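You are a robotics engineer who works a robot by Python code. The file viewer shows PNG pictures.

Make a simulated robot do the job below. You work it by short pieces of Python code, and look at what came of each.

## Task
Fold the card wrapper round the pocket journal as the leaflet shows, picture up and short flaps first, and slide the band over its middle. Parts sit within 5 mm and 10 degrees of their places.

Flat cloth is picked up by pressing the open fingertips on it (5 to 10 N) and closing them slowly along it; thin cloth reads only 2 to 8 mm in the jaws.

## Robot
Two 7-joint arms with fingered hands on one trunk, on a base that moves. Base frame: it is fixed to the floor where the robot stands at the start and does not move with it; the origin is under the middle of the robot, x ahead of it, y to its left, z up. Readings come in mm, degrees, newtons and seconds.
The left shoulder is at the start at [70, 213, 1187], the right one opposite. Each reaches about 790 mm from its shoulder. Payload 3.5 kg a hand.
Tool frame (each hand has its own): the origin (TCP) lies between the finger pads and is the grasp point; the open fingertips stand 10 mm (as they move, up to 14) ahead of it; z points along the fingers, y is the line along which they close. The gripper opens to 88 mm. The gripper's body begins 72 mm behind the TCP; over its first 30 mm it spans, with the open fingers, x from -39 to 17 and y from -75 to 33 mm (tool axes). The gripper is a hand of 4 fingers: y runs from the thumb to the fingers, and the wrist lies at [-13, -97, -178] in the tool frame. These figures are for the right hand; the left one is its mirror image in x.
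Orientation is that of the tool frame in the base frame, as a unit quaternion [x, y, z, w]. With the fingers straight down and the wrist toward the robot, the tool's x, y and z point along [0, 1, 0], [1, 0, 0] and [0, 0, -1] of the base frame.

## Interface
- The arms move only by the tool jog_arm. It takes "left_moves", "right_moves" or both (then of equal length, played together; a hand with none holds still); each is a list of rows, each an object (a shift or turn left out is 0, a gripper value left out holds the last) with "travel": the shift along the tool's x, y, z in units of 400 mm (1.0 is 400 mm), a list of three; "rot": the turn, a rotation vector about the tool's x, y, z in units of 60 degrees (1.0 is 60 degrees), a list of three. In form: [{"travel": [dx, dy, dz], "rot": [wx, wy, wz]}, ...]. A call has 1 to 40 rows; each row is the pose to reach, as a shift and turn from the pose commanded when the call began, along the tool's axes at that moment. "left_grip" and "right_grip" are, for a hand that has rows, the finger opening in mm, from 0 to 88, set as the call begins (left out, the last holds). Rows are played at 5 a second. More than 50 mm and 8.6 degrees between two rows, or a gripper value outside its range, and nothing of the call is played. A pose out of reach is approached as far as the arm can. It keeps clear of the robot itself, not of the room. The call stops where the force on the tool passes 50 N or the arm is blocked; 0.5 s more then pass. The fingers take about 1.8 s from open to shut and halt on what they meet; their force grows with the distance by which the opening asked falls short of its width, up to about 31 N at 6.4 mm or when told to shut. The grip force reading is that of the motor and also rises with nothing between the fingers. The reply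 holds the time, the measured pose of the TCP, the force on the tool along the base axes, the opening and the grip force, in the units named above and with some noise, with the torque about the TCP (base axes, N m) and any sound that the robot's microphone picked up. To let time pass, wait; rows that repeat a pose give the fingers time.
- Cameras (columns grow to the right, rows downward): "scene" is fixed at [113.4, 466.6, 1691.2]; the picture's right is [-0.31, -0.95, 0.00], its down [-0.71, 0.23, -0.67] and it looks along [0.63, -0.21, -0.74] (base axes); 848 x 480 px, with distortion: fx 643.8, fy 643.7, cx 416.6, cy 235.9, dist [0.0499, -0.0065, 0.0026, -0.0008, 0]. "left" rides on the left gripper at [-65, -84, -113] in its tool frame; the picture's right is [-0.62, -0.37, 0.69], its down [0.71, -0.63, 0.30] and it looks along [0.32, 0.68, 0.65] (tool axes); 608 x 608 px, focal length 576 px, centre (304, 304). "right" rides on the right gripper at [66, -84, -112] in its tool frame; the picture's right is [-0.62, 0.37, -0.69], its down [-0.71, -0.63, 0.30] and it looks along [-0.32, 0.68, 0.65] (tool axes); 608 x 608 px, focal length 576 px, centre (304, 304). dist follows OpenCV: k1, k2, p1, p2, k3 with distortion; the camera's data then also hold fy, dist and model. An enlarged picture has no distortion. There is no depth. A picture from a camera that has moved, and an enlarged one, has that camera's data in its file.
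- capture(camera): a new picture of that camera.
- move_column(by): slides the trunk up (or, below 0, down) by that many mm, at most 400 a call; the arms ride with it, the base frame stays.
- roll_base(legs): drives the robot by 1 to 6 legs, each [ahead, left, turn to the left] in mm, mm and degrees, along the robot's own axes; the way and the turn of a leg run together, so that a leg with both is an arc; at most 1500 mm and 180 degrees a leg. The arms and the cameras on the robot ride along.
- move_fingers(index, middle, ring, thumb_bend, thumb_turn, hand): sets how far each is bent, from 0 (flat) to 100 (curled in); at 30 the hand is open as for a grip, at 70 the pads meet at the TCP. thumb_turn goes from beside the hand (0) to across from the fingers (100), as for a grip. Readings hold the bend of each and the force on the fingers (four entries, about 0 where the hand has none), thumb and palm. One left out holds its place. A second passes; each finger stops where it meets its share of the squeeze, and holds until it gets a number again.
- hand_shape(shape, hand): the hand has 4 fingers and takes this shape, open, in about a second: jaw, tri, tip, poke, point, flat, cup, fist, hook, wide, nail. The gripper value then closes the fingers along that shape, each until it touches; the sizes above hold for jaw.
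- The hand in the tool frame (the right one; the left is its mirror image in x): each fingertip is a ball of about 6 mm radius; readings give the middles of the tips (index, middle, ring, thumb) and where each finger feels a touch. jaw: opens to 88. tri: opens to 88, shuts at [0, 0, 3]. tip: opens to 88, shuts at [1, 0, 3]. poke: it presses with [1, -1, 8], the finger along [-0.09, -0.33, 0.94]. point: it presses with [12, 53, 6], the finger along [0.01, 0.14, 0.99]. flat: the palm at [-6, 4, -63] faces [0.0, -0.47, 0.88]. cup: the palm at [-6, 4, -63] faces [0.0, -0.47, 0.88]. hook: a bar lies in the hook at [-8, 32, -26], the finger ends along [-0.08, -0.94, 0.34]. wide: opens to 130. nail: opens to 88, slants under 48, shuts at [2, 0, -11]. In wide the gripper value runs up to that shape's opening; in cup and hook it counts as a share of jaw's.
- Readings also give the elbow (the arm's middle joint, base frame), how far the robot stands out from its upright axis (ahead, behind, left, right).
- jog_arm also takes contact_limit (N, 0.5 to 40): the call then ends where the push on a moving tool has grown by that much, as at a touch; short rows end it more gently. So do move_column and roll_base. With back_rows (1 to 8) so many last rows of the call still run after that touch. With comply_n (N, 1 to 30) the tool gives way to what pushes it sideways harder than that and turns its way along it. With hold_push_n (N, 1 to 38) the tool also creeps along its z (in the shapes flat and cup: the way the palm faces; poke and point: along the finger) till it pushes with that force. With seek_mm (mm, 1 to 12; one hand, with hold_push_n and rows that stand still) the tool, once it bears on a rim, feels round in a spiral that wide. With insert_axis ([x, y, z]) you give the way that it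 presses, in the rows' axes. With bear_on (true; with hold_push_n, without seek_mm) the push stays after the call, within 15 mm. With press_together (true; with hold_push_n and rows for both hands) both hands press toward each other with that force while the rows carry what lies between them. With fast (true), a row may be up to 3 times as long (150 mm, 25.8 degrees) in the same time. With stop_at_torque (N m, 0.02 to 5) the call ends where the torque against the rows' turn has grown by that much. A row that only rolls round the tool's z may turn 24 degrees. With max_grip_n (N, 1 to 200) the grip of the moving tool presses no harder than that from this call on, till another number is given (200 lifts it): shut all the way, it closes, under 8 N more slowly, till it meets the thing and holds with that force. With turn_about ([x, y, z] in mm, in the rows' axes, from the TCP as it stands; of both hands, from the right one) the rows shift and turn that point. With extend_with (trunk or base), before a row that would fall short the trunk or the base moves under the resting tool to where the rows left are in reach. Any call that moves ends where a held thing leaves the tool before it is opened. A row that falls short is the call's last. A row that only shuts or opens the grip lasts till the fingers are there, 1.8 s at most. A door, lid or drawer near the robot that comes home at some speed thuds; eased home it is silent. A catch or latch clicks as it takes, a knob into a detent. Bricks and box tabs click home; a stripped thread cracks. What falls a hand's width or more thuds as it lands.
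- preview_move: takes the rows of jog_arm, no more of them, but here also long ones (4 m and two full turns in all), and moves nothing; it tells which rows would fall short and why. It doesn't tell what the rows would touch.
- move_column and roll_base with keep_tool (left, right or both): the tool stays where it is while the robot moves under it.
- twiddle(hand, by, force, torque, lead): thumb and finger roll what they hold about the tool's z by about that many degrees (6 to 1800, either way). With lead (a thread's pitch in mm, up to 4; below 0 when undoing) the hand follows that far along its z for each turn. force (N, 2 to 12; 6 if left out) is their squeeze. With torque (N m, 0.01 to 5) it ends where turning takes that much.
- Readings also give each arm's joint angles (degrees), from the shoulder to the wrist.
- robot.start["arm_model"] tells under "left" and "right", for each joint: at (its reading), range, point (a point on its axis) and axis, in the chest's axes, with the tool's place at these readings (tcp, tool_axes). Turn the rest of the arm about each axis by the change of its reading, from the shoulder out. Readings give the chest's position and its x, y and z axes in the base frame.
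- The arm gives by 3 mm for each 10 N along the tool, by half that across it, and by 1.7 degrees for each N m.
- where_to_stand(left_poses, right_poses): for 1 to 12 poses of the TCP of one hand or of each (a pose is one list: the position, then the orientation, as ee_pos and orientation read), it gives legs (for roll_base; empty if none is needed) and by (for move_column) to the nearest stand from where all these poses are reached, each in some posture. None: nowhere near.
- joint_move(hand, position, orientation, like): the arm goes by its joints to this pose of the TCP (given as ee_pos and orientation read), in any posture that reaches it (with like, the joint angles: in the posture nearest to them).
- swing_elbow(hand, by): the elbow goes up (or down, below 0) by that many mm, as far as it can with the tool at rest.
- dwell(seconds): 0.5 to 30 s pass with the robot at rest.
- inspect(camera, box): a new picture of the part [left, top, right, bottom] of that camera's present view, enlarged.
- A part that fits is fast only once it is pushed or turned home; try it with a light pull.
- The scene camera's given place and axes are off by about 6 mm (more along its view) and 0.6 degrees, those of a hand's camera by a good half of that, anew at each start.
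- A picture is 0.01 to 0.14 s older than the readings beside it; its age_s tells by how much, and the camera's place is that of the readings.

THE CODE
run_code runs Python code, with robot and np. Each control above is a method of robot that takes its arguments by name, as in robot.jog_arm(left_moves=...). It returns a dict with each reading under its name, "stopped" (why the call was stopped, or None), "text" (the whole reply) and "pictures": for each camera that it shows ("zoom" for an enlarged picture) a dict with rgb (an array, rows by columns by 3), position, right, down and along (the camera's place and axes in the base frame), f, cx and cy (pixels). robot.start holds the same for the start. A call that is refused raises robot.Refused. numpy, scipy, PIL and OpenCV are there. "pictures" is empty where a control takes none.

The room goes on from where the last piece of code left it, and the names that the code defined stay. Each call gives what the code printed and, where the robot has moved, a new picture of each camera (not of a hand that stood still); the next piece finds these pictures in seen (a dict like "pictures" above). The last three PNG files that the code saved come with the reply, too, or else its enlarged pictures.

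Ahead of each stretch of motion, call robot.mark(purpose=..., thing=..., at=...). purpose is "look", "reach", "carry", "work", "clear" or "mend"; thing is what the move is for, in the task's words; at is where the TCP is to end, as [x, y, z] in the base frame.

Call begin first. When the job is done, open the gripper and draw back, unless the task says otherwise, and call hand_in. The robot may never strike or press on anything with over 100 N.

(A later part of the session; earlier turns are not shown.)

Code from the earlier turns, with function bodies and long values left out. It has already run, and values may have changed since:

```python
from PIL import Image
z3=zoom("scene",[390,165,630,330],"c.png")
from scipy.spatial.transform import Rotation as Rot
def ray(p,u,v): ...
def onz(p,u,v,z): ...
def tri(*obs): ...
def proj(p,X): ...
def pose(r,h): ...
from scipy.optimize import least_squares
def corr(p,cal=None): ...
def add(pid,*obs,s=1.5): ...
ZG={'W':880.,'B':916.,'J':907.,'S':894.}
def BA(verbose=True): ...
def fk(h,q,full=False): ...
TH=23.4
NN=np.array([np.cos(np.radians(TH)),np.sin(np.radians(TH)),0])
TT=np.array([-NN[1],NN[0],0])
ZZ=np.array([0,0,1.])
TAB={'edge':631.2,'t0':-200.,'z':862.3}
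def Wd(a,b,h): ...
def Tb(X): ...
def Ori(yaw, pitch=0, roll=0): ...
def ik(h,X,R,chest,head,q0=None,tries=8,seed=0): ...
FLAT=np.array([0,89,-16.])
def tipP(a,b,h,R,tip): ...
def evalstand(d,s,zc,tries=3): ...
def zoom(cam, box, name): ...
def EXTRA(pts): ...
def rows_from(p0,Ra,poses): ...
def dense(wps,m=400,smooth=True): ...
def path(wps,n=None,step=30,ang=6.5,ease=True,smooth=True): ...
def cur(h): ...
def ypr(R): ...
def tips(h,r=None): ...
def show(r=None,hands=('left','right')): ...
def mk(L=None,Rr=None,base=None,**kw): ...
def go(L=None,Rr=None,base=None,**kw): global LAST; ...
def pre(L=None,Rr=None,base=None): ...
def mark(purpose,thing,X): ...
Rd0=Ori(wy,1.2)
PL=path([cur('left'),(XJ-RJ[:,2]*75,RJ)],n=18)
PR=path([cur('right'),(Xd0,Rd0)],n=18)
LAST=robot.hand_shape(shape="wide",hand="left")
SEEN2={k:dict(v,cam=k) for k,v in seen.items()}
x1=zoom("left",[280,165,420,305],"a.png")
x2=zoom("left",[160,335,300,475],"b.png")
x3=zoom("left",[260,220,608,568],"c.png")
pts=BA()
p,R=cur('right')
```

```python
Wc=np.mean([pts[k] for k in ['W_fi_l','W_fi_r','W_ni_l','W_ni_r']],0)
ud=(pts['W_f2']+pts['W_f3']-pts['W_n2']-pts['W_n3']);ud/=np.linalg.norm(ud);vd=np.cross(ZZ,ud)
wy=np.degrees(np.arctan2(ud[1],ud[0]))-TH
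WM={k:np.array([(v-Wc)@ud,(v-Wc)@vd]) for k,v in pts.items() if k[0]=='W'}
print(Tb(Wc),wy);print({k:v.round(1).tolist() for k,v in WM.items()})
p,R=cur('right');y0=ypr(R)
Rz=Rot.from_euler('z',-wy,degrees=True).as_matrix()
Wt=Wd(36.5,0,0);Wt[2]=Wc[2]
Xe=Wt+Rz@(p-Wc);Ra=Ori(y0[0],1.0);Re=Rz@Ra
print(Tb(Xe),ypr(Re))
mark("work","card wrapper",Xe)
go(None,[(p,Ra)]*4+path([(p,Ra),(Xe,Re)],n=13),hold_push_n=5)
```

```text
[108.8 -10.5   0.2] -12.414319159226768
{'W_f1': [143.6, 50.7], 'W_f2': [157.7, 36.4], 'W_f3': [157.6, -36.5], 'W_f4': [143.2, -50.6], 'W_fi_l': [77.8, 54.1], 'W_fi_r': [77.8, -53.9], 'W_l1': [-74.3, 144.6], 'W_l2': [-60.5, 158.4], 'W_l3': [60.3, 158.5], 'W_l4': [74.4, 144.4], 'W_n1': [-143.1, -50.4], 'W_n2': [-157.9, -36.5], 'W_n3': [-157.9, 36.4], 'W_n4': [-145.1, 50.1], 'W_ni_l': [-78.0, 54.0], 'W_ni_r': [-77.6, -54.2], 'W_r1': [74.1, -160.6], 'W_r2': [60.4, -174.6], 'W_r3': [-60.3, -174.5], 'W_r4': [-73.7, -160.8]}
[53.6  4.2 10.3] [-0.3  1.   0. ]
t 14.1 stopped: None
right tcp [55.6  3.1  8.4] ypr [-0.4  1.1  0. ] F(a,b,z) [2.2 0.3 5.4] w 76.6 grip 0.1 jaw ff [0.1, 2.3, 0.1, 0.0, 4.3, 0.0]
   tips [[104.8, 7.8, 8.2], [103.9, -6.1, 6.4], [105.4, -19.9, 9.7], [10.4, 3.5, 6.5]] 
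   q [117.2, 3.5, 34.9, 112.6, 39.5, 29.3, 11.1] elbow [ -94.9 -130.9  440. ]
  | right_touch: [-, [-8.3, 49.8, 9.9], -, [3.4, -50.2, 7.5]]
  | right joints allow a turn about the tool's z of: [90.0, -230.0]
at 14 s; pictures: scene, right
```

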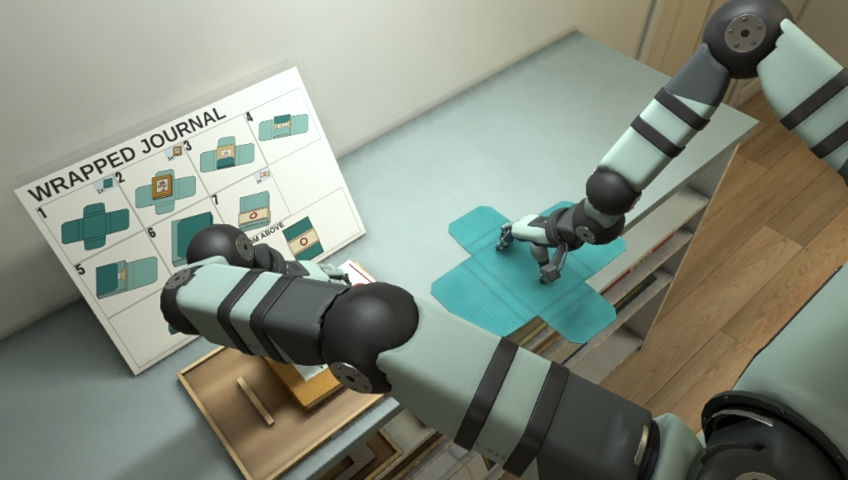

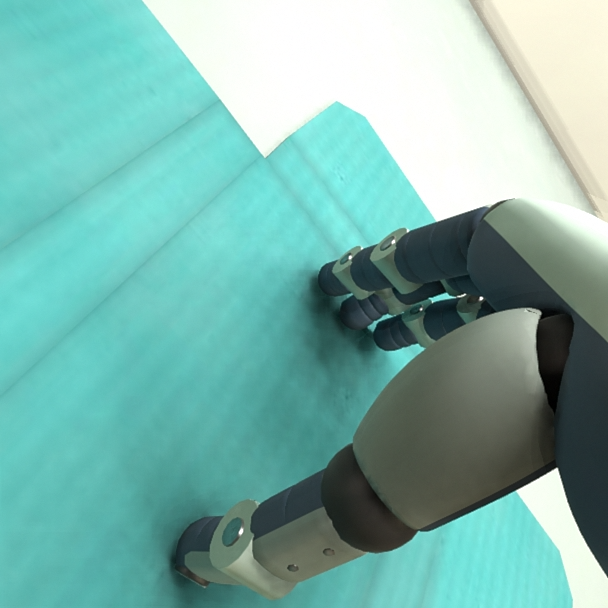

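```python
from scipy.ndimage import map_coordinates, gaussian_filter
from PIL import ImageDraw
ZW=ZG['W']
def outline():
    s=[(77.8,54),(98,53),(143.5,50.5),(157.8,36.5),(157.8,-36.5),(143.5,-50.5),(98,-53),(77.8,-54),(74.2,-160.7),(60.3,-174.6),(-60.3,-174.6),(-74.2,-160.7),(-77.8,-54),(-98,-53),(-143.5,-50.5),(-157.8,-36.5),(-157.8,36.5),(-143.5,50.5),(-98,53),(-77.8,54),(-74.2,144.5),(-60.3,158.4),(60.3,158.4),(74.2,144.5)]
    return np.array(s)
def wpt(wp,u,v,h=None):
    c,s=np.cos(np.radians(wp[2])),np.sin(np.radians(wp[2]))
    X=Wd(wp[0]+c*u-s*v,wp[1]+s*u+c*v,0);X[2]=ZW+(h or 0);return X
def teal(rgb):
    f=rgb.astype(float)+4
    return gaussian_filter((np.minimum(f[...,1],f[...,2]*1.15)-f[...,0])/(f[...,1]+f[...,0]),0.8)
def fitwrap(pics,wp,edges=None,rng=(25,8,4),verbose=True):
    O=outline();wp=np.array(wp,float)
    T=[teal(p['rgb']) for p in pics];C=[corr(p) for p in pics]
    for Rg in rng:
        M=[]
        for ci,(t,c) in enumerate(zip(T,C)):
            for i in (edges if edges is not None else range(len(O))):
                A,B=O[i],O[(i+1)%len(O)];L=np.linalg.norm(B-A)
                for f in np.arange(3,L-2,4)/L:
                    q=A+(B-A)*f;X=wpt(wp,*q)
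                    if (X-c['position'])@c['along']<30: continue
                    x=proj(c,X);d=proj(c,wpt(wp,*(q+(B-A)/L)))-x;d/=np.linalg.norm(d);nr=np.array([-d[1],d[0]])
                    if not(8<x[0]<t.shape[1]-8 and 8<x[1]<t.shape[0]-8): continue
                    k=np.arange(-Rg-4,Rg+4.01,.5);pr=map_coordinates(t,[x[1]+k*nr[1],x[0]+k*nr[0]],order=1,mode='nearest')
                    g=np.abs(np.gradient(pr));g[:8]=0;g[-8:]=0;j=int(np.argmax(g))
                    if j<8 or abs(pr[j-7]-pr[j+7])<0.15: continue
                    w=g[j-3:j+4];kk=(w@k[j-3:j+4])/w.sum()
                    M.append((ci,q,x+kk*nr,nr,c['f']/np.linalg.norm(X-c['position'])))
        f=lambda w:np.array([(proj(C[ci],wpt(w,*q))-x)@nr/sc for ci,q,x,nr,sc in M])
        so=least_squares(f,wp,loss='cauchy',f_scale=.7);wp=so.x
    if verbose: print('wrapper',np.round(wp,2).tolist(),'n',len(M),'med',round(float(np.median(np.abs(so.fun))),2))
    return wp
def overlay(p,polys,name,scale=1):
    im=Image.fromarray(p['rgb']);im=im.resize((im.width*scale,im.height*scale));d=ImageDraw.Draw(im);c=corr(p)
    for P,col in polys:
        xy=[tuple((proj(c,X)+.5)*scale) for X in P];d.line(xy,fill=col,width=1)
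    im.save(name)
def wpoly(wp): O=outline();return [wpt(wp,*q) for q in list(O)+[O[0]]]
def grab(cam):
    p=robot.capture(camera=cam)['pictures'][cam];p['cam']=cam;return p
print('check on start:');fitwrap([z3],[108.8,-10.5,-12.4])
w1=zoom("scene",[410,185,650,355],"a.png");w2=grab('right');w3=grab('left')
for p_ in (w1,w2,w3): WP=fitwrap([p_],[43,-1,-1])
WP=fitwrap([w1,w2,w3],[43,-1,-1])
overlay(w1,[(wpoly(WP),'red')],'a.png');overlay(w3,[(wpoly(WP),'red')],'b.png')
```

```text
check on start:
wrapper [108.97, -10.13, -12.39] n 280 med 0.47
wrapper [48.93, -0.34, -2.85] n 215 med 0.52
wrapper [49.46, 0.6, -3.0] n 63 med 0.26
wrapper [48.0, -1.0, -2.9] n 105 med 0.21
wrapper [48.7, -0.46, -2.72] n 384 med 0.44
at 18 s; pictures: a.png, b.png
```

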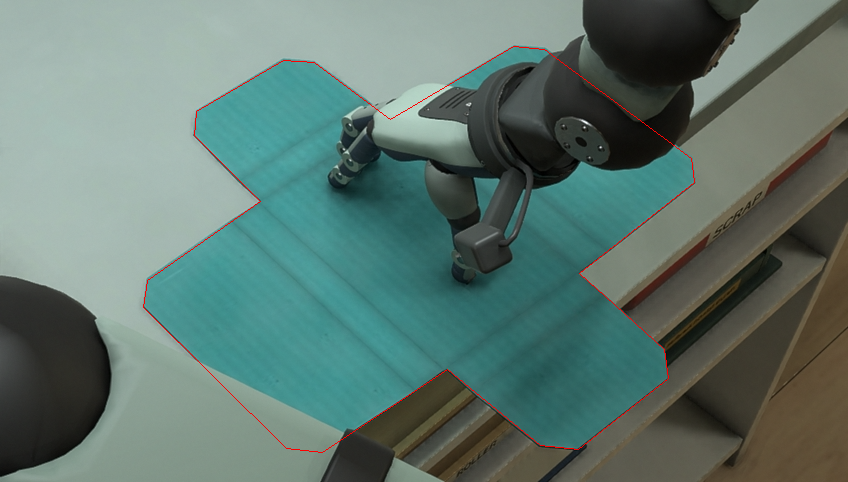

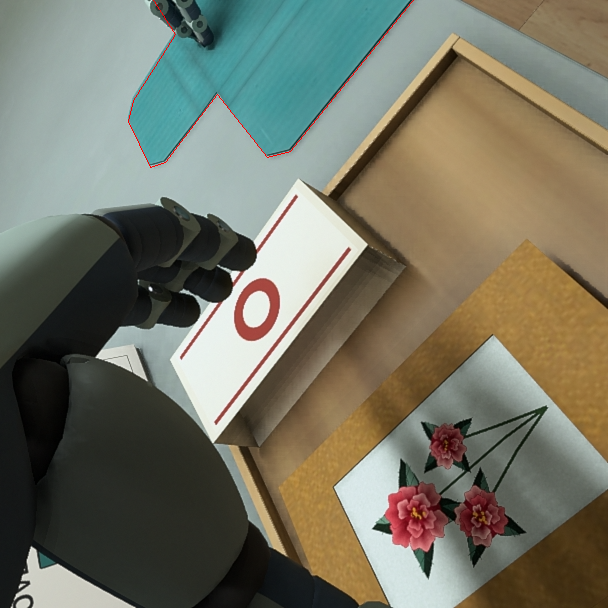

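```python
p,R=cur('right')
Wc_=wpt(WP,0,0);Rz=Rot.from_euler('z',3.0,degrees=True).as_matrix()
Wt=wpt([35.5,0,0],0,0)
Xe=Wt+Rz@(p-Wc_);Re=Rz@R
mark("work","card wrapper",Xe)
go(None,path([(p,R),(Xe,Re)],n=5),hold_push_n=5)
w2=grab('right');w3=grab('left');w1=zoom("scene",[410,185,650,355],"a.png")
WP=fitwrap([w1,w2,w3],[38,0,0])
overlay(w1,[(wpoly(WP),'red')],'a.png')
```

```text
t 19.7 stopped: None
right tcp [41.6  4.6  8.4] ypr [2.4 1.2 0.1] F(a,b,z) [ 2.1 -0.6  4.3] w 78.6 grip 0.0 jaw ff [0.0, 1.4, 0.0, 0.1, 3.4, 0.0]
   tips [[90.6, 11.7, 8.2], [91.9, -2.4, 6.3], [92.5, -15.9, 9.7], [-3.2, 3.4, 5.5]] 
   q [117.9, 4.3, 34.5, 116.0, 37.9, 31.8, 9.4] elbow [ -98.4 -133.3  445.3]
  | right_touch: [-, [-7.8, 51.7, 10.4], -, [4.0, -49.8, 8.0]]
  | right joints allow a turn about the tool's z of: [100.0, -200.0]
wrapper [37.07, 0.34, -0.51] n 387 med 0.55
at 22 s; pictures: scene, right, a.png
```

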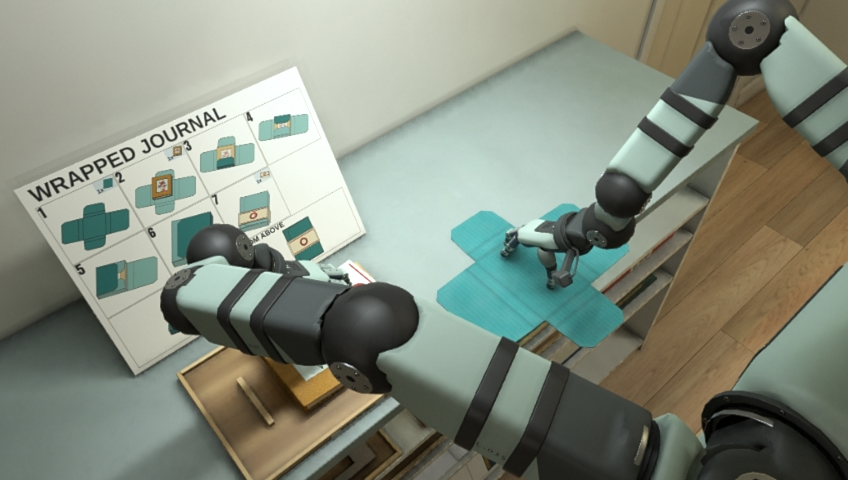

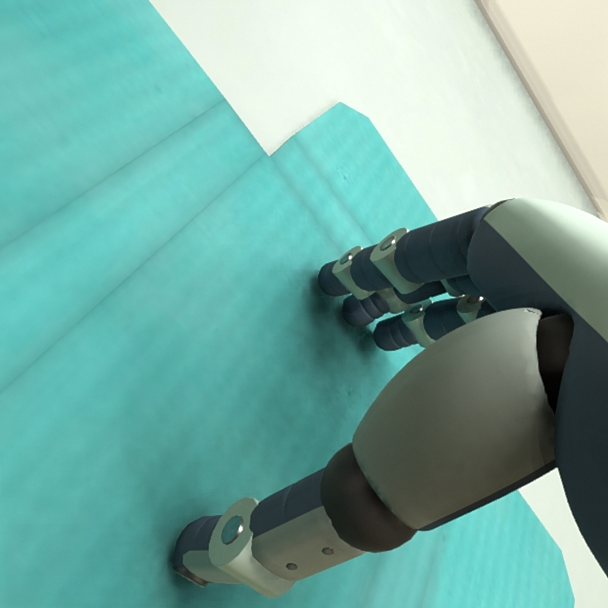

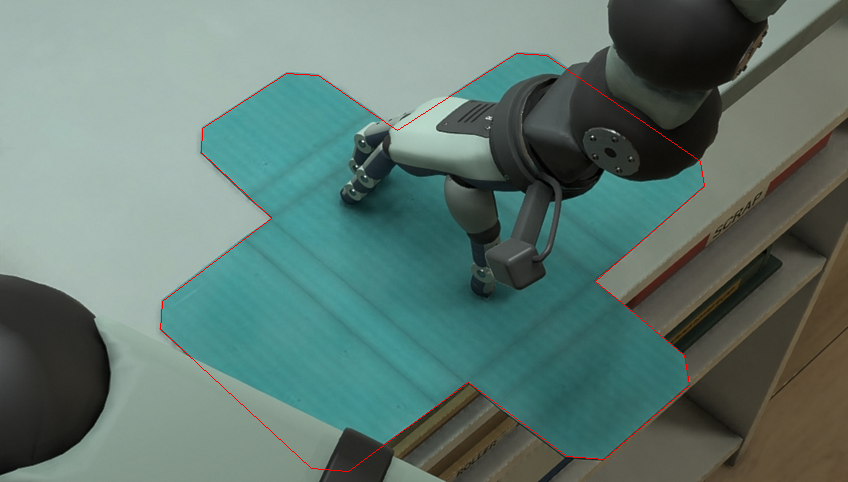

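```python
TAB['z']=ZW-1.3
Jc=np.mean([pts['j_'+k] for k in ('fl','fr','nl','nr')],0)+TT*0.7
RJ=Ori(-90.8,-6.0);XJ=Jc+RJ[:,2]*10
print('journal top centre',Tb(Jc),'TCP',Tb(XJ))
p,R=cur('right')
Rw=Ori(70,15);Xw=tipP(-92,-85,45,Rw,FLAT);print(Tb(Xw))
mid=Wd(-50,-90,62)
PR=path([(p,R),(p+ZZ*25,R),(mid,Ori(40,8)),(Xw,Rw)],n=18)
pl,Rl=cur('left')
PL=path([(pl,Rl),(XJ-RJ[:,2]*40,RJ),(XJ,RJ)],n=18)
for X,R_ in PR: print(Tb(X),ypr(R_),[Tb(X+R_@np.array(t)).round(0).tolist() for t in ([-23,50,0],[0,-50,1])])
r=pre(PL,PR)
```

```text
journal top centre [142.5 373.3  28.8] TCP [142.5 374.3  18.8]
[-120.  -161.9    6.5]
[41.6  4.6 12.9] [2.4 1.2 0.1] [[93.0, -16.0, 14.0], [-8.0, 2.0, 11.0]]
[41.6  4.6 22.8] [2.4 1.2 0.1] [[93.0, -16.0, 24.0], [-8.0, 2.0, 21.0]]
[41.5  4.4 36.2] [3.5 1.4 0.1] [[93.0, -16.0, 37.0], [-8.0, 1.0, 34.0]]
[37.5  0.3 43. ] [8.3 2.2 0.3] [[90.0, -15.0, 45.0], [-12.0, -7.0, 40.0]]
[28.2 -9.3 48.9] [13.4  3.1  0.5] [[82.0, -20.0, 51.0], [-20.0, -21.0, 45.0]]
[ 15.1 -22.8  53.6] [18.5  4.1  0.6] [[70.0, -29.0, 57.0], [-32.0, -39.0, 49.0]]
[ -0.3 -38.8  57.2] [23.5  5.   0.6] [[55.0, -40.0, 61.0], [-46.0, -59.0, 52.0]]
[-16.8 -55.7  59.8] [28.6  6.   0.5] [[38.0, -52.0, 65.0], [-60.0, -79.0, 54.0]]
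[-32.8 -72.3  61.3] [33.7  6.9  0.3] [[21.0, -64.0, 67.0], [-74.0, -100.0, 54.0]]
[-47.  -86.9  62. ] [38.8  7.8  0.1] [[6.0, -74.0, 69.0], [-86.0, -118.0, 54.0]]
[-59.1 -99.4  60.8] [43.8  8.9  0.2] [[-8.0, -82.0, 68.0], [-95.0, -133.0, 52.0]]
[ -71.1 -111.7   55.9] [48.9 10.1  0.4] [[-21.0, -90.0, 64.0], [-103.0, -149.0, 46.0]]
[ -82.9 -123.8   47.7] [53.9 11.2  0.5] [[-35.0, -98.0, 57.0], [-112.0, -163.0, 37.0]]
[ -94.6 -135.8   36.8] [58.9 12.4  0.4] [[-50.0, -106.0, 47.0], [-120.0, -177.0, 25.0]]
[-105.6 -147.1   24.6] [63.7 13.5  0.3] [[-63.0, -114.0, 36.0], [-127.0, -190.0, 12.0]]
[-113.6 -155.4   14.8] [67.2 14.4  0.2] [[-74.0, -120.0, 27.0], [-132.0, -200.0, 1.0]]
[-118.4 -160.3    8.6] [69.3 14.8  0. ] [[-80.0, -123.0, 21.0], [-135.0, -205.0, -5.0]]
[-120.  -161.9    6.5] [70. 15.  0.] [[-82.0, -124.0, 19.0], [-136.0, -207.0, -7.0]]
every row is in reach
left fingertips at the last pose, as now bent (base frame): [[663.0, 406.0, 879.0], [676.0, 411.0, 878.0], [690.0, 415.0, 881.0], [617.0, 529.0, 894.0]]
right fingertips at the last pose, as now bent (base frame): [[606.0, -82.0, 875.0], [620.0, -80.0, 874.0], [634.0, -80.0, 877.0], [617.0, -173.0, 851.0]]
at 24 s; pictures: scene
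```

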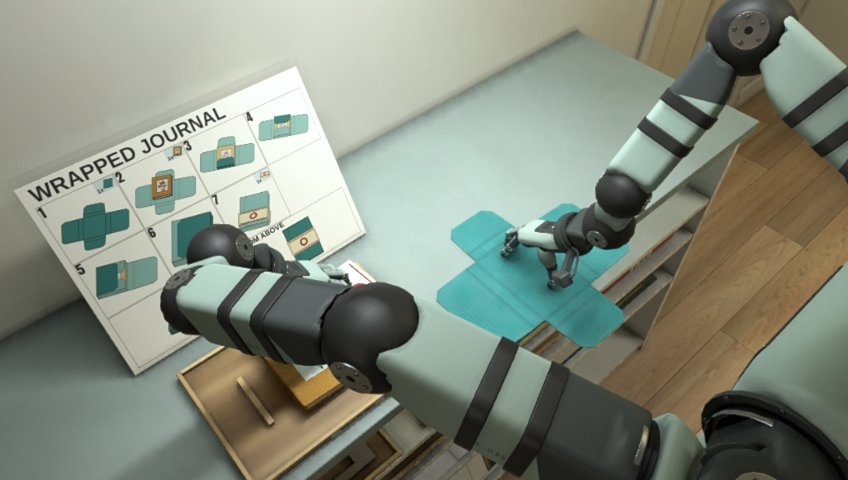

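```python
mark("reach","pocket journal",XJ)
go(PL,PR)
```

```text
t 29.6 stopped: None
left tcp [142.  374.4  17.7] ypr [-90.5  -6.2  -0. ] F(a,b,z) [-0.2 -0.4  0.6] w 120.0 grip 0.0 wide ff [0.0, 0.0, 0.0, 0.0, 0.0, 0.0]
   tips [[136.4, 308.1, 18.7], [150.2, 308.6, 17.9], [163.9, 306.5, 21.0], [142.0, 440.3, 33.6]] 
   q [91.4, 24.3, 5.8, 30.5, -55.2, -63.3, -64.2] elbow [-100.7  415.8  302.2]
right tcp [-120.3 -162.1    5.2] ypr [70.  14.9  0. ] F(a,b,z) [-0.  -0.1  0.4] w 88.0 grip 0.0 jaw ff [0.1, 0.0, 0.0, 0.0, 0.0, 0.0]
   tips [[-108.7, -115.5, 16.7], [-94.9, -119.2, 15.0], [-82.5, -124.6, 18.3], [-137.3, -208.1, -9.3]] 
   q [147.6, 69.8, -20.1, 125.3, -6.3, -20.6, -125.4] elbow [-299.3 -405.5  387.8]
  | left joints allow a turn about the tool's z of: [10.0, -220.0]
  | right joints allow a turn about the tool's z of: [60.0, -100.0]
at 30 s; pictures: scene, right, left
```

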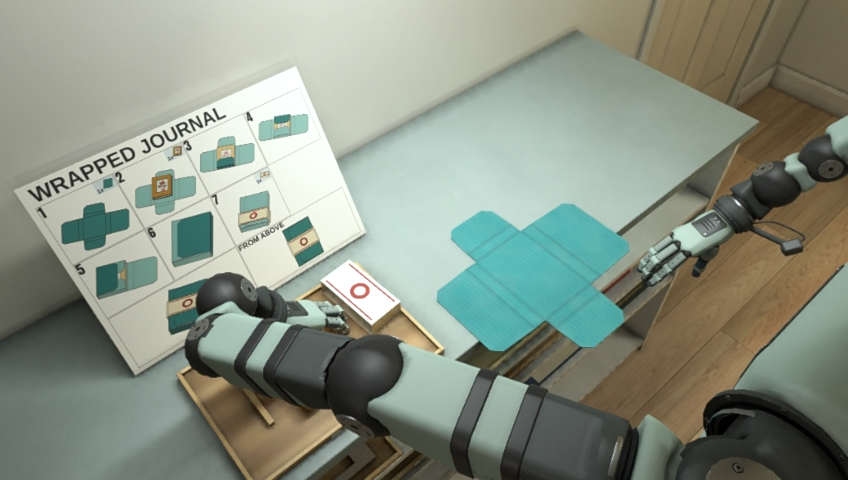

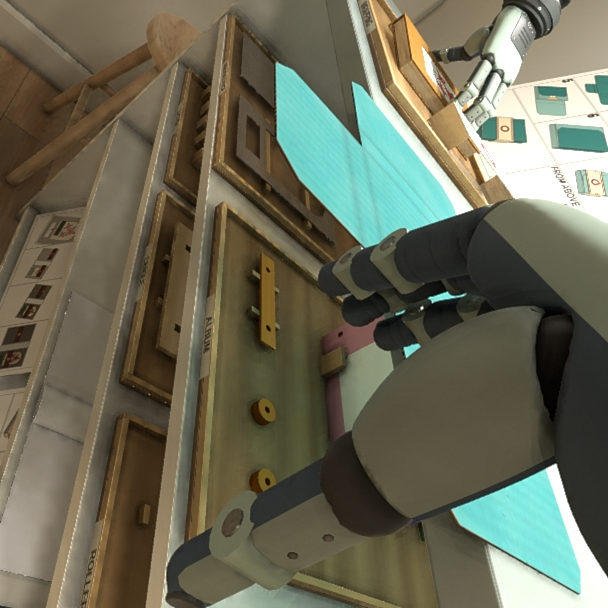

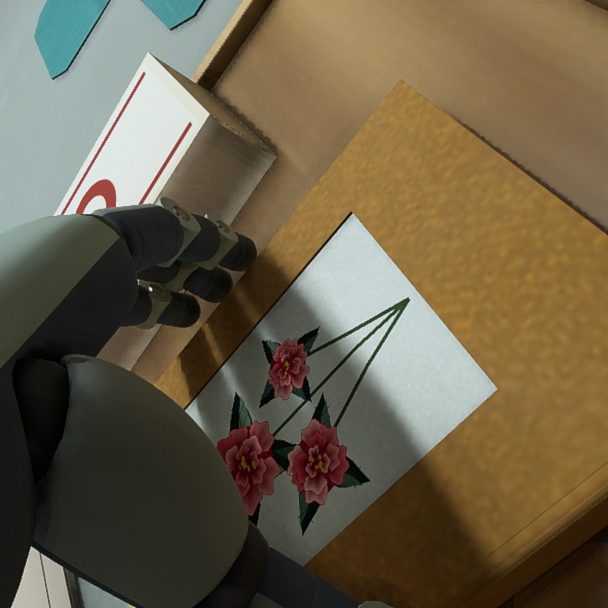

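```python
SEEN3={k:dict(v,cam=k) for k,v in seen.items()}
v1=zoom("right",[380,0,510,130],"a.png")
for k in ['j_nr','j_nl','j_fl','j_fr','B_nl','B_nr','b_nl']: print(k,proj(corr(v1),pts[k]))
for k in ['j_p2','j_p3','j_st','j_nr','B_nl','B_nr','b_nl']: print(k,proj(corr(SEEN3['left']),pts[k]))
w1=zoom("scene",[420,190,645,360],"b.png")
WP=fitwrap([w1],WP);fitwrap([SEEN3['left']],WP)
overlay(SEEN3['right'],[(wpoly(WP),'red')],'c.png',scale=2)
```

```text
j_nr [153.1 266.3]
j_nl [117.1  47.9]
j_fl [415.9 483.9]
j_fr [474.2 721.2]
B_nl [352.2 469.7]
B_nr [429.9 637.3]
b_nl [227.1 556.4]
j_p2 [352.7 207.7]
j_p3 [498.6 382.5]
j_st [408.8 295.5]
j_nr [402.8  76. ]
B_nl [210.9 111.9]
B_nr [149.5  50.8]
b_nl [277.6 153.4]
wrapper [36.71, 0.32, -0.46] n 280 med 0.56
wrapper [37.44, 0.01, -0.33] n 50 med 0.06
at 30 s; pictures: a.png, b.png, c.png
```

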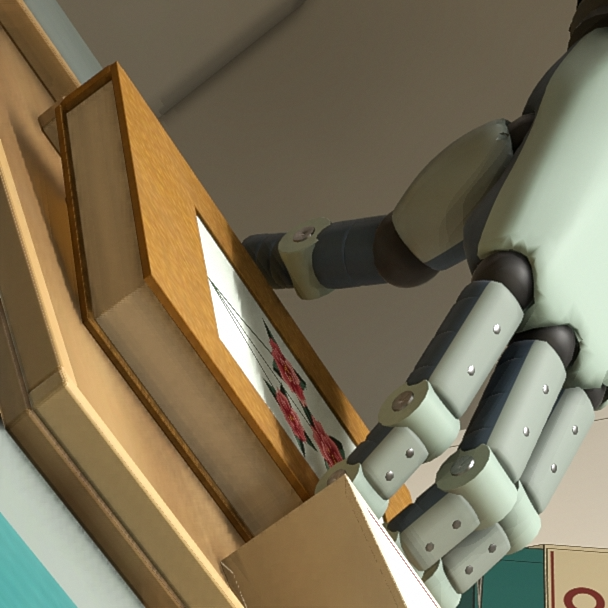

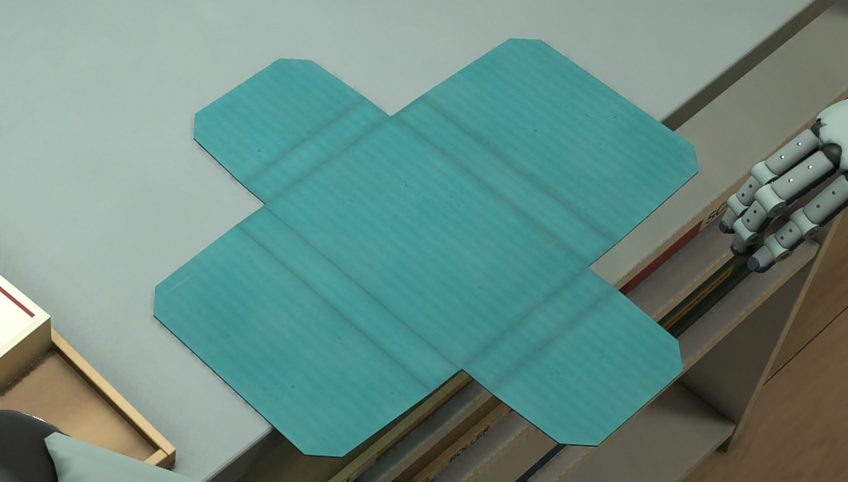

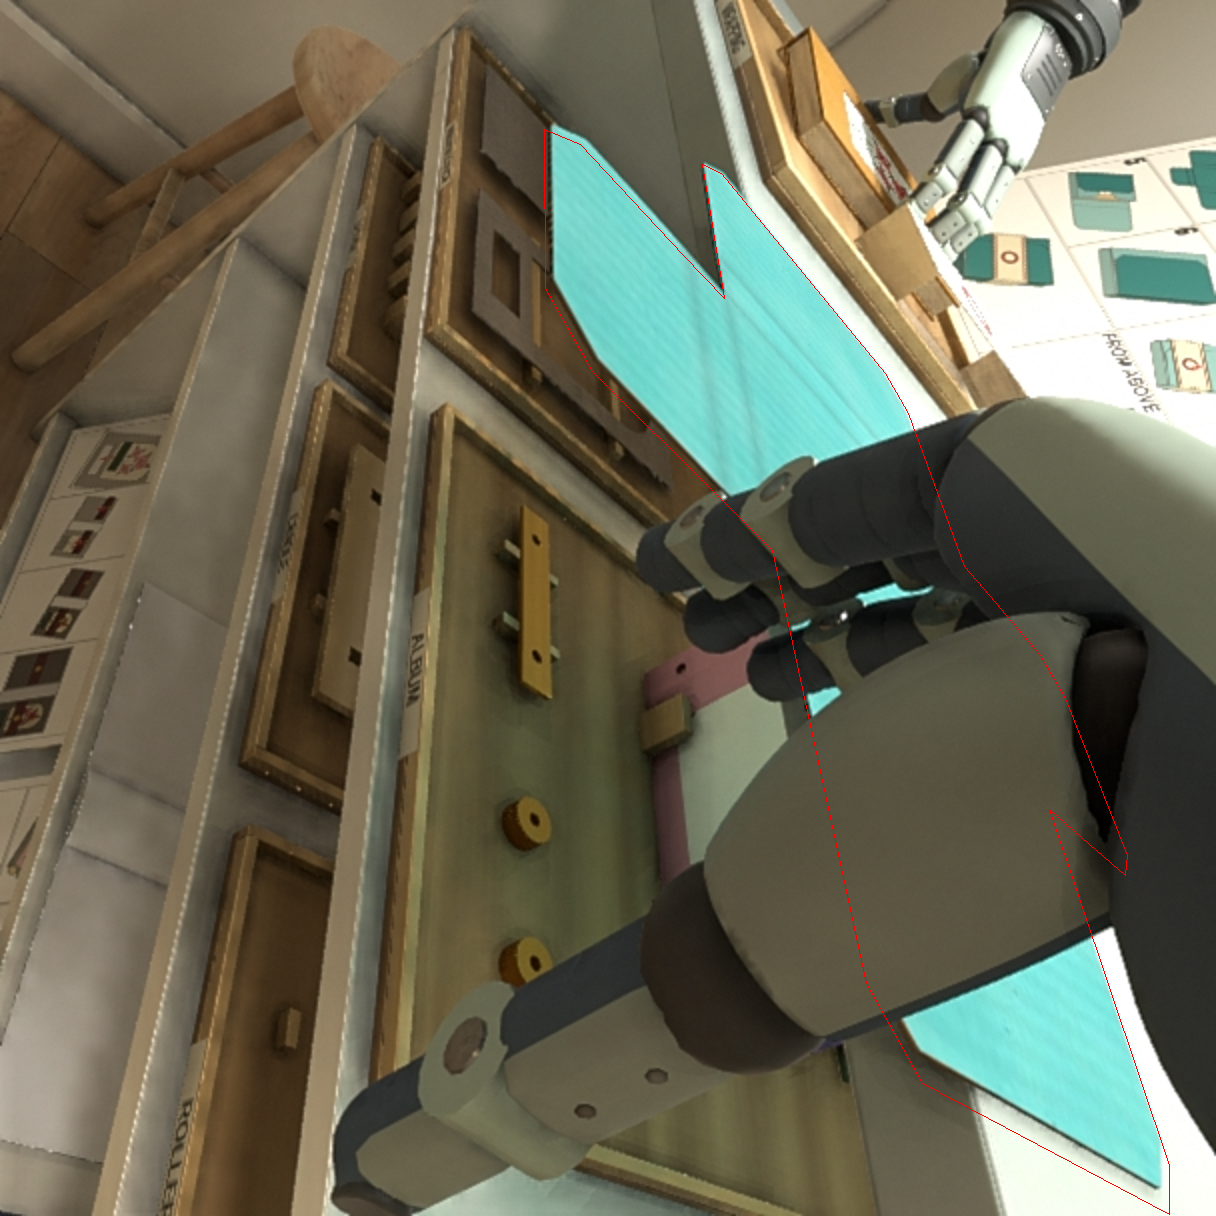

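```python
c=corr(v1);d=(proj(c,pts['j_nr']+RJ[:,2]*17)-proj(c,pts['j_nr']))/17;print('thickness',np.array([87-149,322-278])@d/(d@d))
d=(proj(c,pts['B_nl']-ZZ*30)-proj(c,pts['B_nl']))/30;print('band height',np.array([221-347,561-474])@d/(d@d))
mark("reach","pocket journal",XJ)
p,R=cur('left')
go([(p,R)]*3,None,left_grip=85,max_grip_n=12)
print(LAST['left_fingertips'],LAST['left_bend'])
```

```text
thickness 15.791294262665842
band height 30.725083703770423
t 31.1 stopped: None
left tcp [143.6 375.6  20.3] ypr [-90.9  -6.3   0.1] F(a,b,z) [-0.2  0.8  3.4] w 103.1 grip 12.0 wide ff [7.9, 2.9, 1.9, 0.1, 14.1, 0.0]
   tips [[138.0, 319.7, 16.4], [151.3, 320.4, 15.1], [165.2, 319.7, 17.0], [143.6, 433.5, 29.9]] 
   q [91.3, 24.4, 6.5, 30.1, -54.8, -64.1, -64.9] elbow [-100.7  415.8  302.2]
  | left_touch: [[-6.2, 51.5, -10.6], [10.0, 50.9, -0.9], [22.3, 50.4, -5.5], [-1.1, -54.2, -9.3]]
  | left joints allow a turn about the tool's z of: [10.0, -220.0]
[[-4.7, 56.1, -2.3], [8.6, 55.3, -0.9], [22.5, 55.6, -2.8], [-0.8, -58.6, -3.2]] [26.0, 27.0, 26.0, 0.0, 99.0]
at 31 s; pictures: scene, left
```

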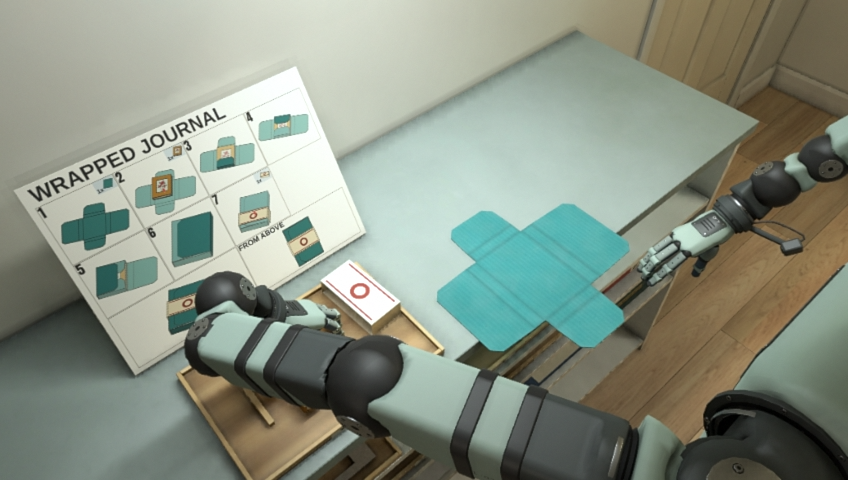

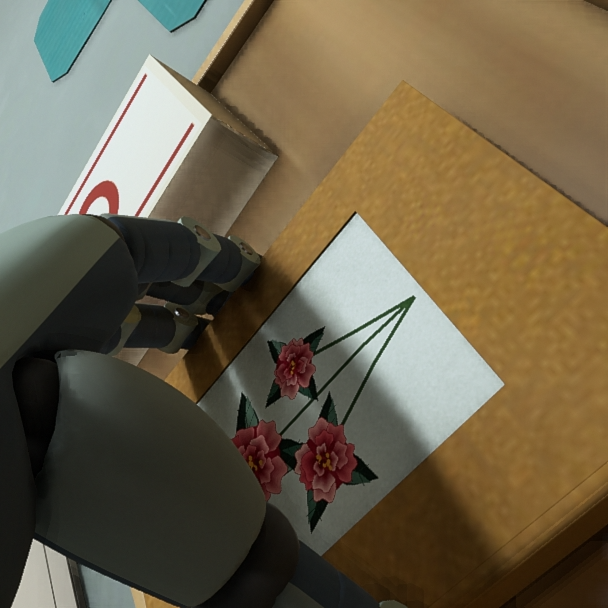

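```python
p,R=cur('left')
R1=Ori(-90.7,-1.0);X1=p+ZZ*50-NN*8
mark("carry","pocket journal",wpt(WP,0,0,9))
go(path([(p,R),(p+ZZ*15,R),(X1,R1)],n=8),None)
print(LAST['left_fingertips'],LAST['left_bend'])
u1=zoom("right",[400,0,540,140],"a.png")
```

```text
t 33.2 stopped: None
left tcp [136.1 375.4  68.2] ypr [-90.8  -0.8   0. ] F(a,b,z) [ 0.7 -0.1 -2.3] w 102.5 grip 12.2 wide ff [7.9, 3.2, 2.2, 0.0, 13.0, 0.0]
   tips [[130.6, 319.3, 69.7], [144.6, 319.7, 67.4], [157.8, 319.4, 70.2], [136.9, 434.0, 71.9]] 
   q [98.1, 28.4, 9.0, 36.2, -59.1, -67.1, -61.7] elbow [-105.5  434.9  334.6]
  | left_touch: [[-6.6, 50.9, -9.5], [9.0, 51.0, 0.3], [23.6, 51.2, -6.2], [0.2, -53.3, -7.7]]
  | left joints allow a turn about the tool's z of: [20.0, -240.0]
[[-4.7, 56.1, -2.3], [9.3, 55.5, 0.0], [22.5, 55.6, -2.8], [0.0, -58.7, -2.9]] [26.0, 27.0, 26.0, 0.0, 99.0]
at 33 s; pictures: scene, left, a.png
```

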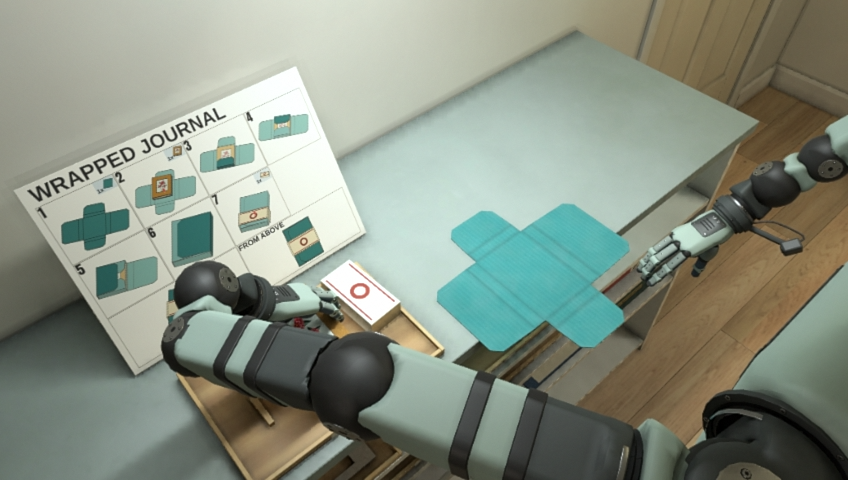

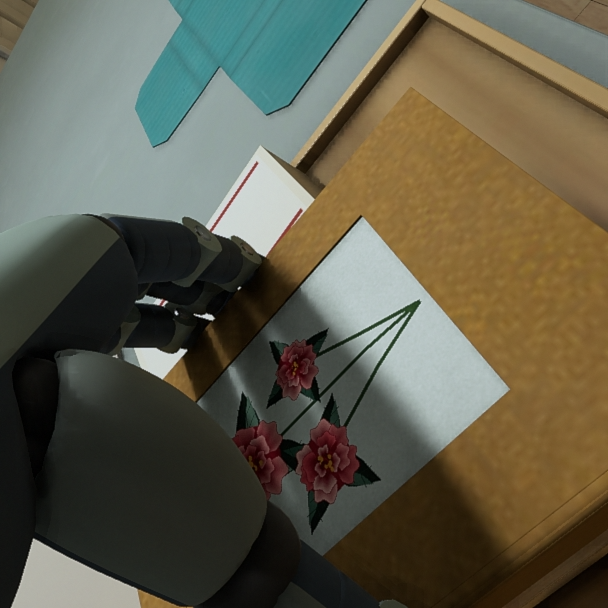

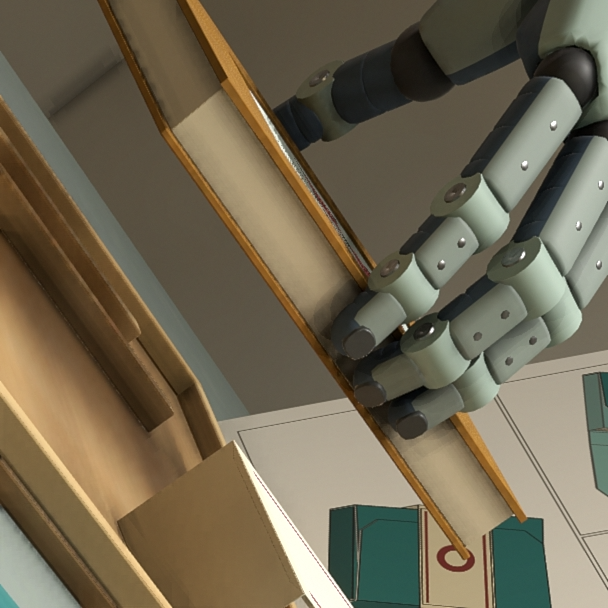

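```python
mark("reach","near short flap",cur('right')[0])
LAST=robot.hand_shape(shape="flat",hand="right");print(LAST['right_fingertips'],LAST['right_bend'])
p,R=cur('left')
Rp=Ori(-90+WP[2]-0.3,0);Xp=wpt(WP,0,1,9+14)
PL=path([(p,R),(Wd(105,250,72),R),(Wd(48,45,52),Rp),(Xp,Rp)],step=32)
mark("carry","pocket journal",Xp)
r=robot.preview_move(**mk(PL));print(r['text'][:200])
if 'every row is in reach' in r['text']: go(PL,None);show(hands=['right'])
```

```text
[[10.5, 78.3, -16.1], [-9.2, 87.0, -14.4], [-27.4, 78.5, -16.7], [39.8, 43.6, -38.0]] [2.0, 1.0, 3.0, 32.0, 6.0]
every row is in reach
left fingertips at the last pose, as now bent (base frame): [[710.0, 30.0, 886.0], [723.0, 36.0, 884.0], [736.0, 40.0, 886.0], [671.0, 138.0, 887.0]]
t 38.4 stopped: None
left tcp [38.7  1.  24.6] ypr [-90.8  -0.3   0.2] F(a,b,z) [-0.2  0.2 -1.7] w 100.6 grip 11.7 wide ff [7.8, 4.2, 2.5, 0.1, 14.3, 0.0]
   tips [[33.2, -55.0, 26.5], [47.2, -54.6, 24.3], [60.7, -55.7, 25.5], [40.0, 58.6, 27.5]] 
   q [115.2, -12.7, 17.6, 82.0, -25.7, -18.9, -61.3] elbow [-100.7  225.8  422.4]
  | left_touch: [[-6.3, 52.3, -7.6], [9.3, 51.4, -0.1], [22.5, 51.5, -6.0], [-0.1, -53.3, -7.9]]
  | left joints allow a turn about the tool's z of: [70.0, -60.0]
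t 38.4 stopped: None
right tcp [-121.5 -163.2    4.6] ypr [70.  14.9  0. ] F(a,b,z) [-0.   0.7  0.1] w 0.0 grip 0.0 flat ff [0.0, 0.0, 0.1, 0.0, 0.0, 0.0]
   tips [[-106.0, -92.1, 42.0], [-84.6, -89.4, 42.4], [-69.8, -103.0, 44.6], [-141.0, -119.0, 55.1]] 
   q [147.9, 69.5, -20.2, 125.7, -6.3, -20.3, -125.2] elbow [-297.7 -405.8  389. ]
  | left_touch: [[-6.3, 52.3, -7.6], [9.3, 51.4, -0.1], [22.5, 51.5, -6.0], [-0.1, -53.3, -7.9]]
  | left joints allow a turn about the tool's z of: [70.0, -60.0]
at 38 s; pictures: scene, right, left
```

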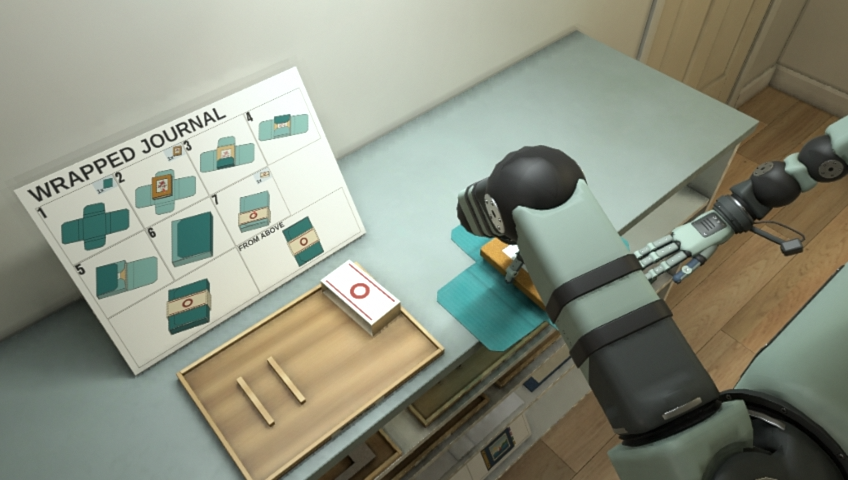

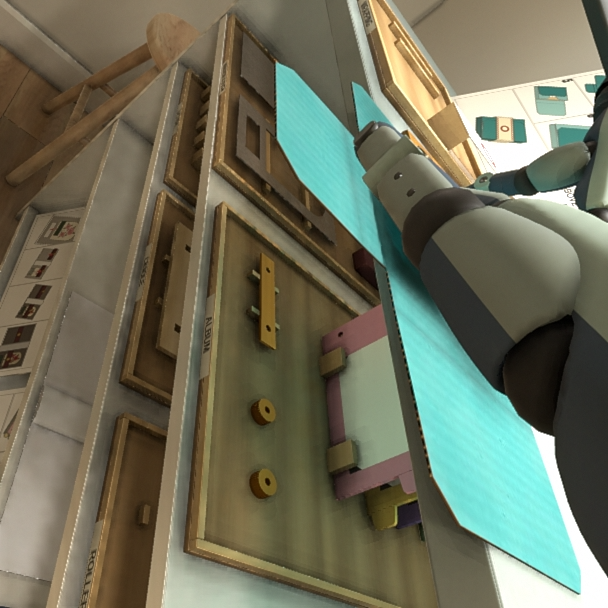

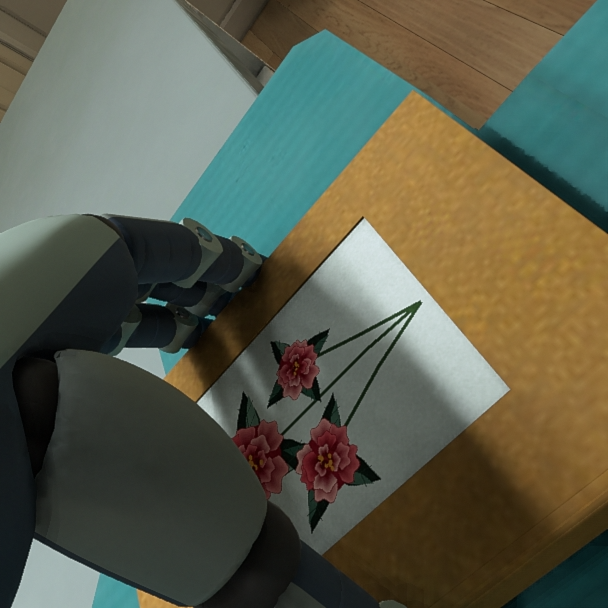

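```python
g=grab('left');Image.fromarray(g['rgb']).resize((1216,1216),Image.LANCZOS).save('a.png')
fitwrap([g],WP,rng=(8,4))
# journal model in its own frame
Jc0=np.mean([pts['j_'+k] for k in ('fl','fr','nl','nr')],0)
ju=pts['j_p1']+pts['j_p4']-pts['j_p2']-pts['j_p3'];ju/=np.linalg.norm(ju)
jv=pts['j_p3']+pts['j_p4']-pts['j_p2']-pts['j_p1'];jv-=ju*(jv@ju);jv/=np.linalg.norm(jv);jw=np.cross(ju,jv)
JM={k[2:]:np.array([ju,jv,jw])@(v-Jc0) for k,v in pts.items() if k[0]=='j'}
print({k:v.round(1).tolist() for k,v in JM.items()})
p,R=cur('left');c=corr(g)
for nm,uv in [('nr',(414,91)),('near edge',(607,238)),('right edge',(167,378)),('p2',(363,217)),('p3',(510,390)),('st',(421,302)),('pic right',(199,402)),('pic left',(325,556)),('hinge',(510,557)),('hinge',(607,477)),('far',(141,597))]:
    print(nm,Tb(onz(c,*uv,p[2]+7.5)))
for nm,uv in [('ni_r',(479,129)),('r3',(294,46)),('r4',(326,29))]: print(nm,Tb(onz(c,*uv,ZW)))
print(Tb(wpt(WP,-77.8,-54)),Tb(wpt(WP,-60.3,-174.6)),Tb(wpt(WP,-74.2,-160.7)))
s1=zoom("scene",[450,215,570,320],"b.png")
```

```text
wrapper [36.1, 1.23, -0.92] n 75 med 0.24
{'fl': [73.8, 51.2, 1.2], 'fr': [75.3, -51.4, -0.6], 'nl': [-74.9, 51.2, 0.1], 'nr': [-74.2, -51.1, -0.7], 'p1': [48.3, -32.1, 0.3], 'p2': [-42.0, -32.0, 0.3], 'p3': [-41.9, 29.5, 0.3], 'p4': [48.3, 29.5, 0.3], 'st': [-38.8, -0.3, -0.7]}
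nr [-37.8 -47.2  32.1]
near edge [-36.8  21.9  32.1]
right edge [ 79.1 -54.   32.1]
p2 [ -6.  -31.1  32.1]
p3 [-5.5 30.4 32.1]
st [-3.3  1.3 32.1]
pic right [ 69.1 -34.1  32.1]
pic left [49.2 29.4 32.1]
hinge [13.4 52.3 32.1]
hinge [-8.1 52.1 32.1]
far [115.2   0.4  32.1]
ni_r [-43.  -50.2   1.3]
r3 [ -26.8 -172.     1.3]
r4 [ -40.5 -157.7    1.3]
[-41.5 -53.    1.3] [ -25.  -173.8    1.3] [ -38.8 -159.8    1.3]
at 38 s; pictures: a.png, b.png
```

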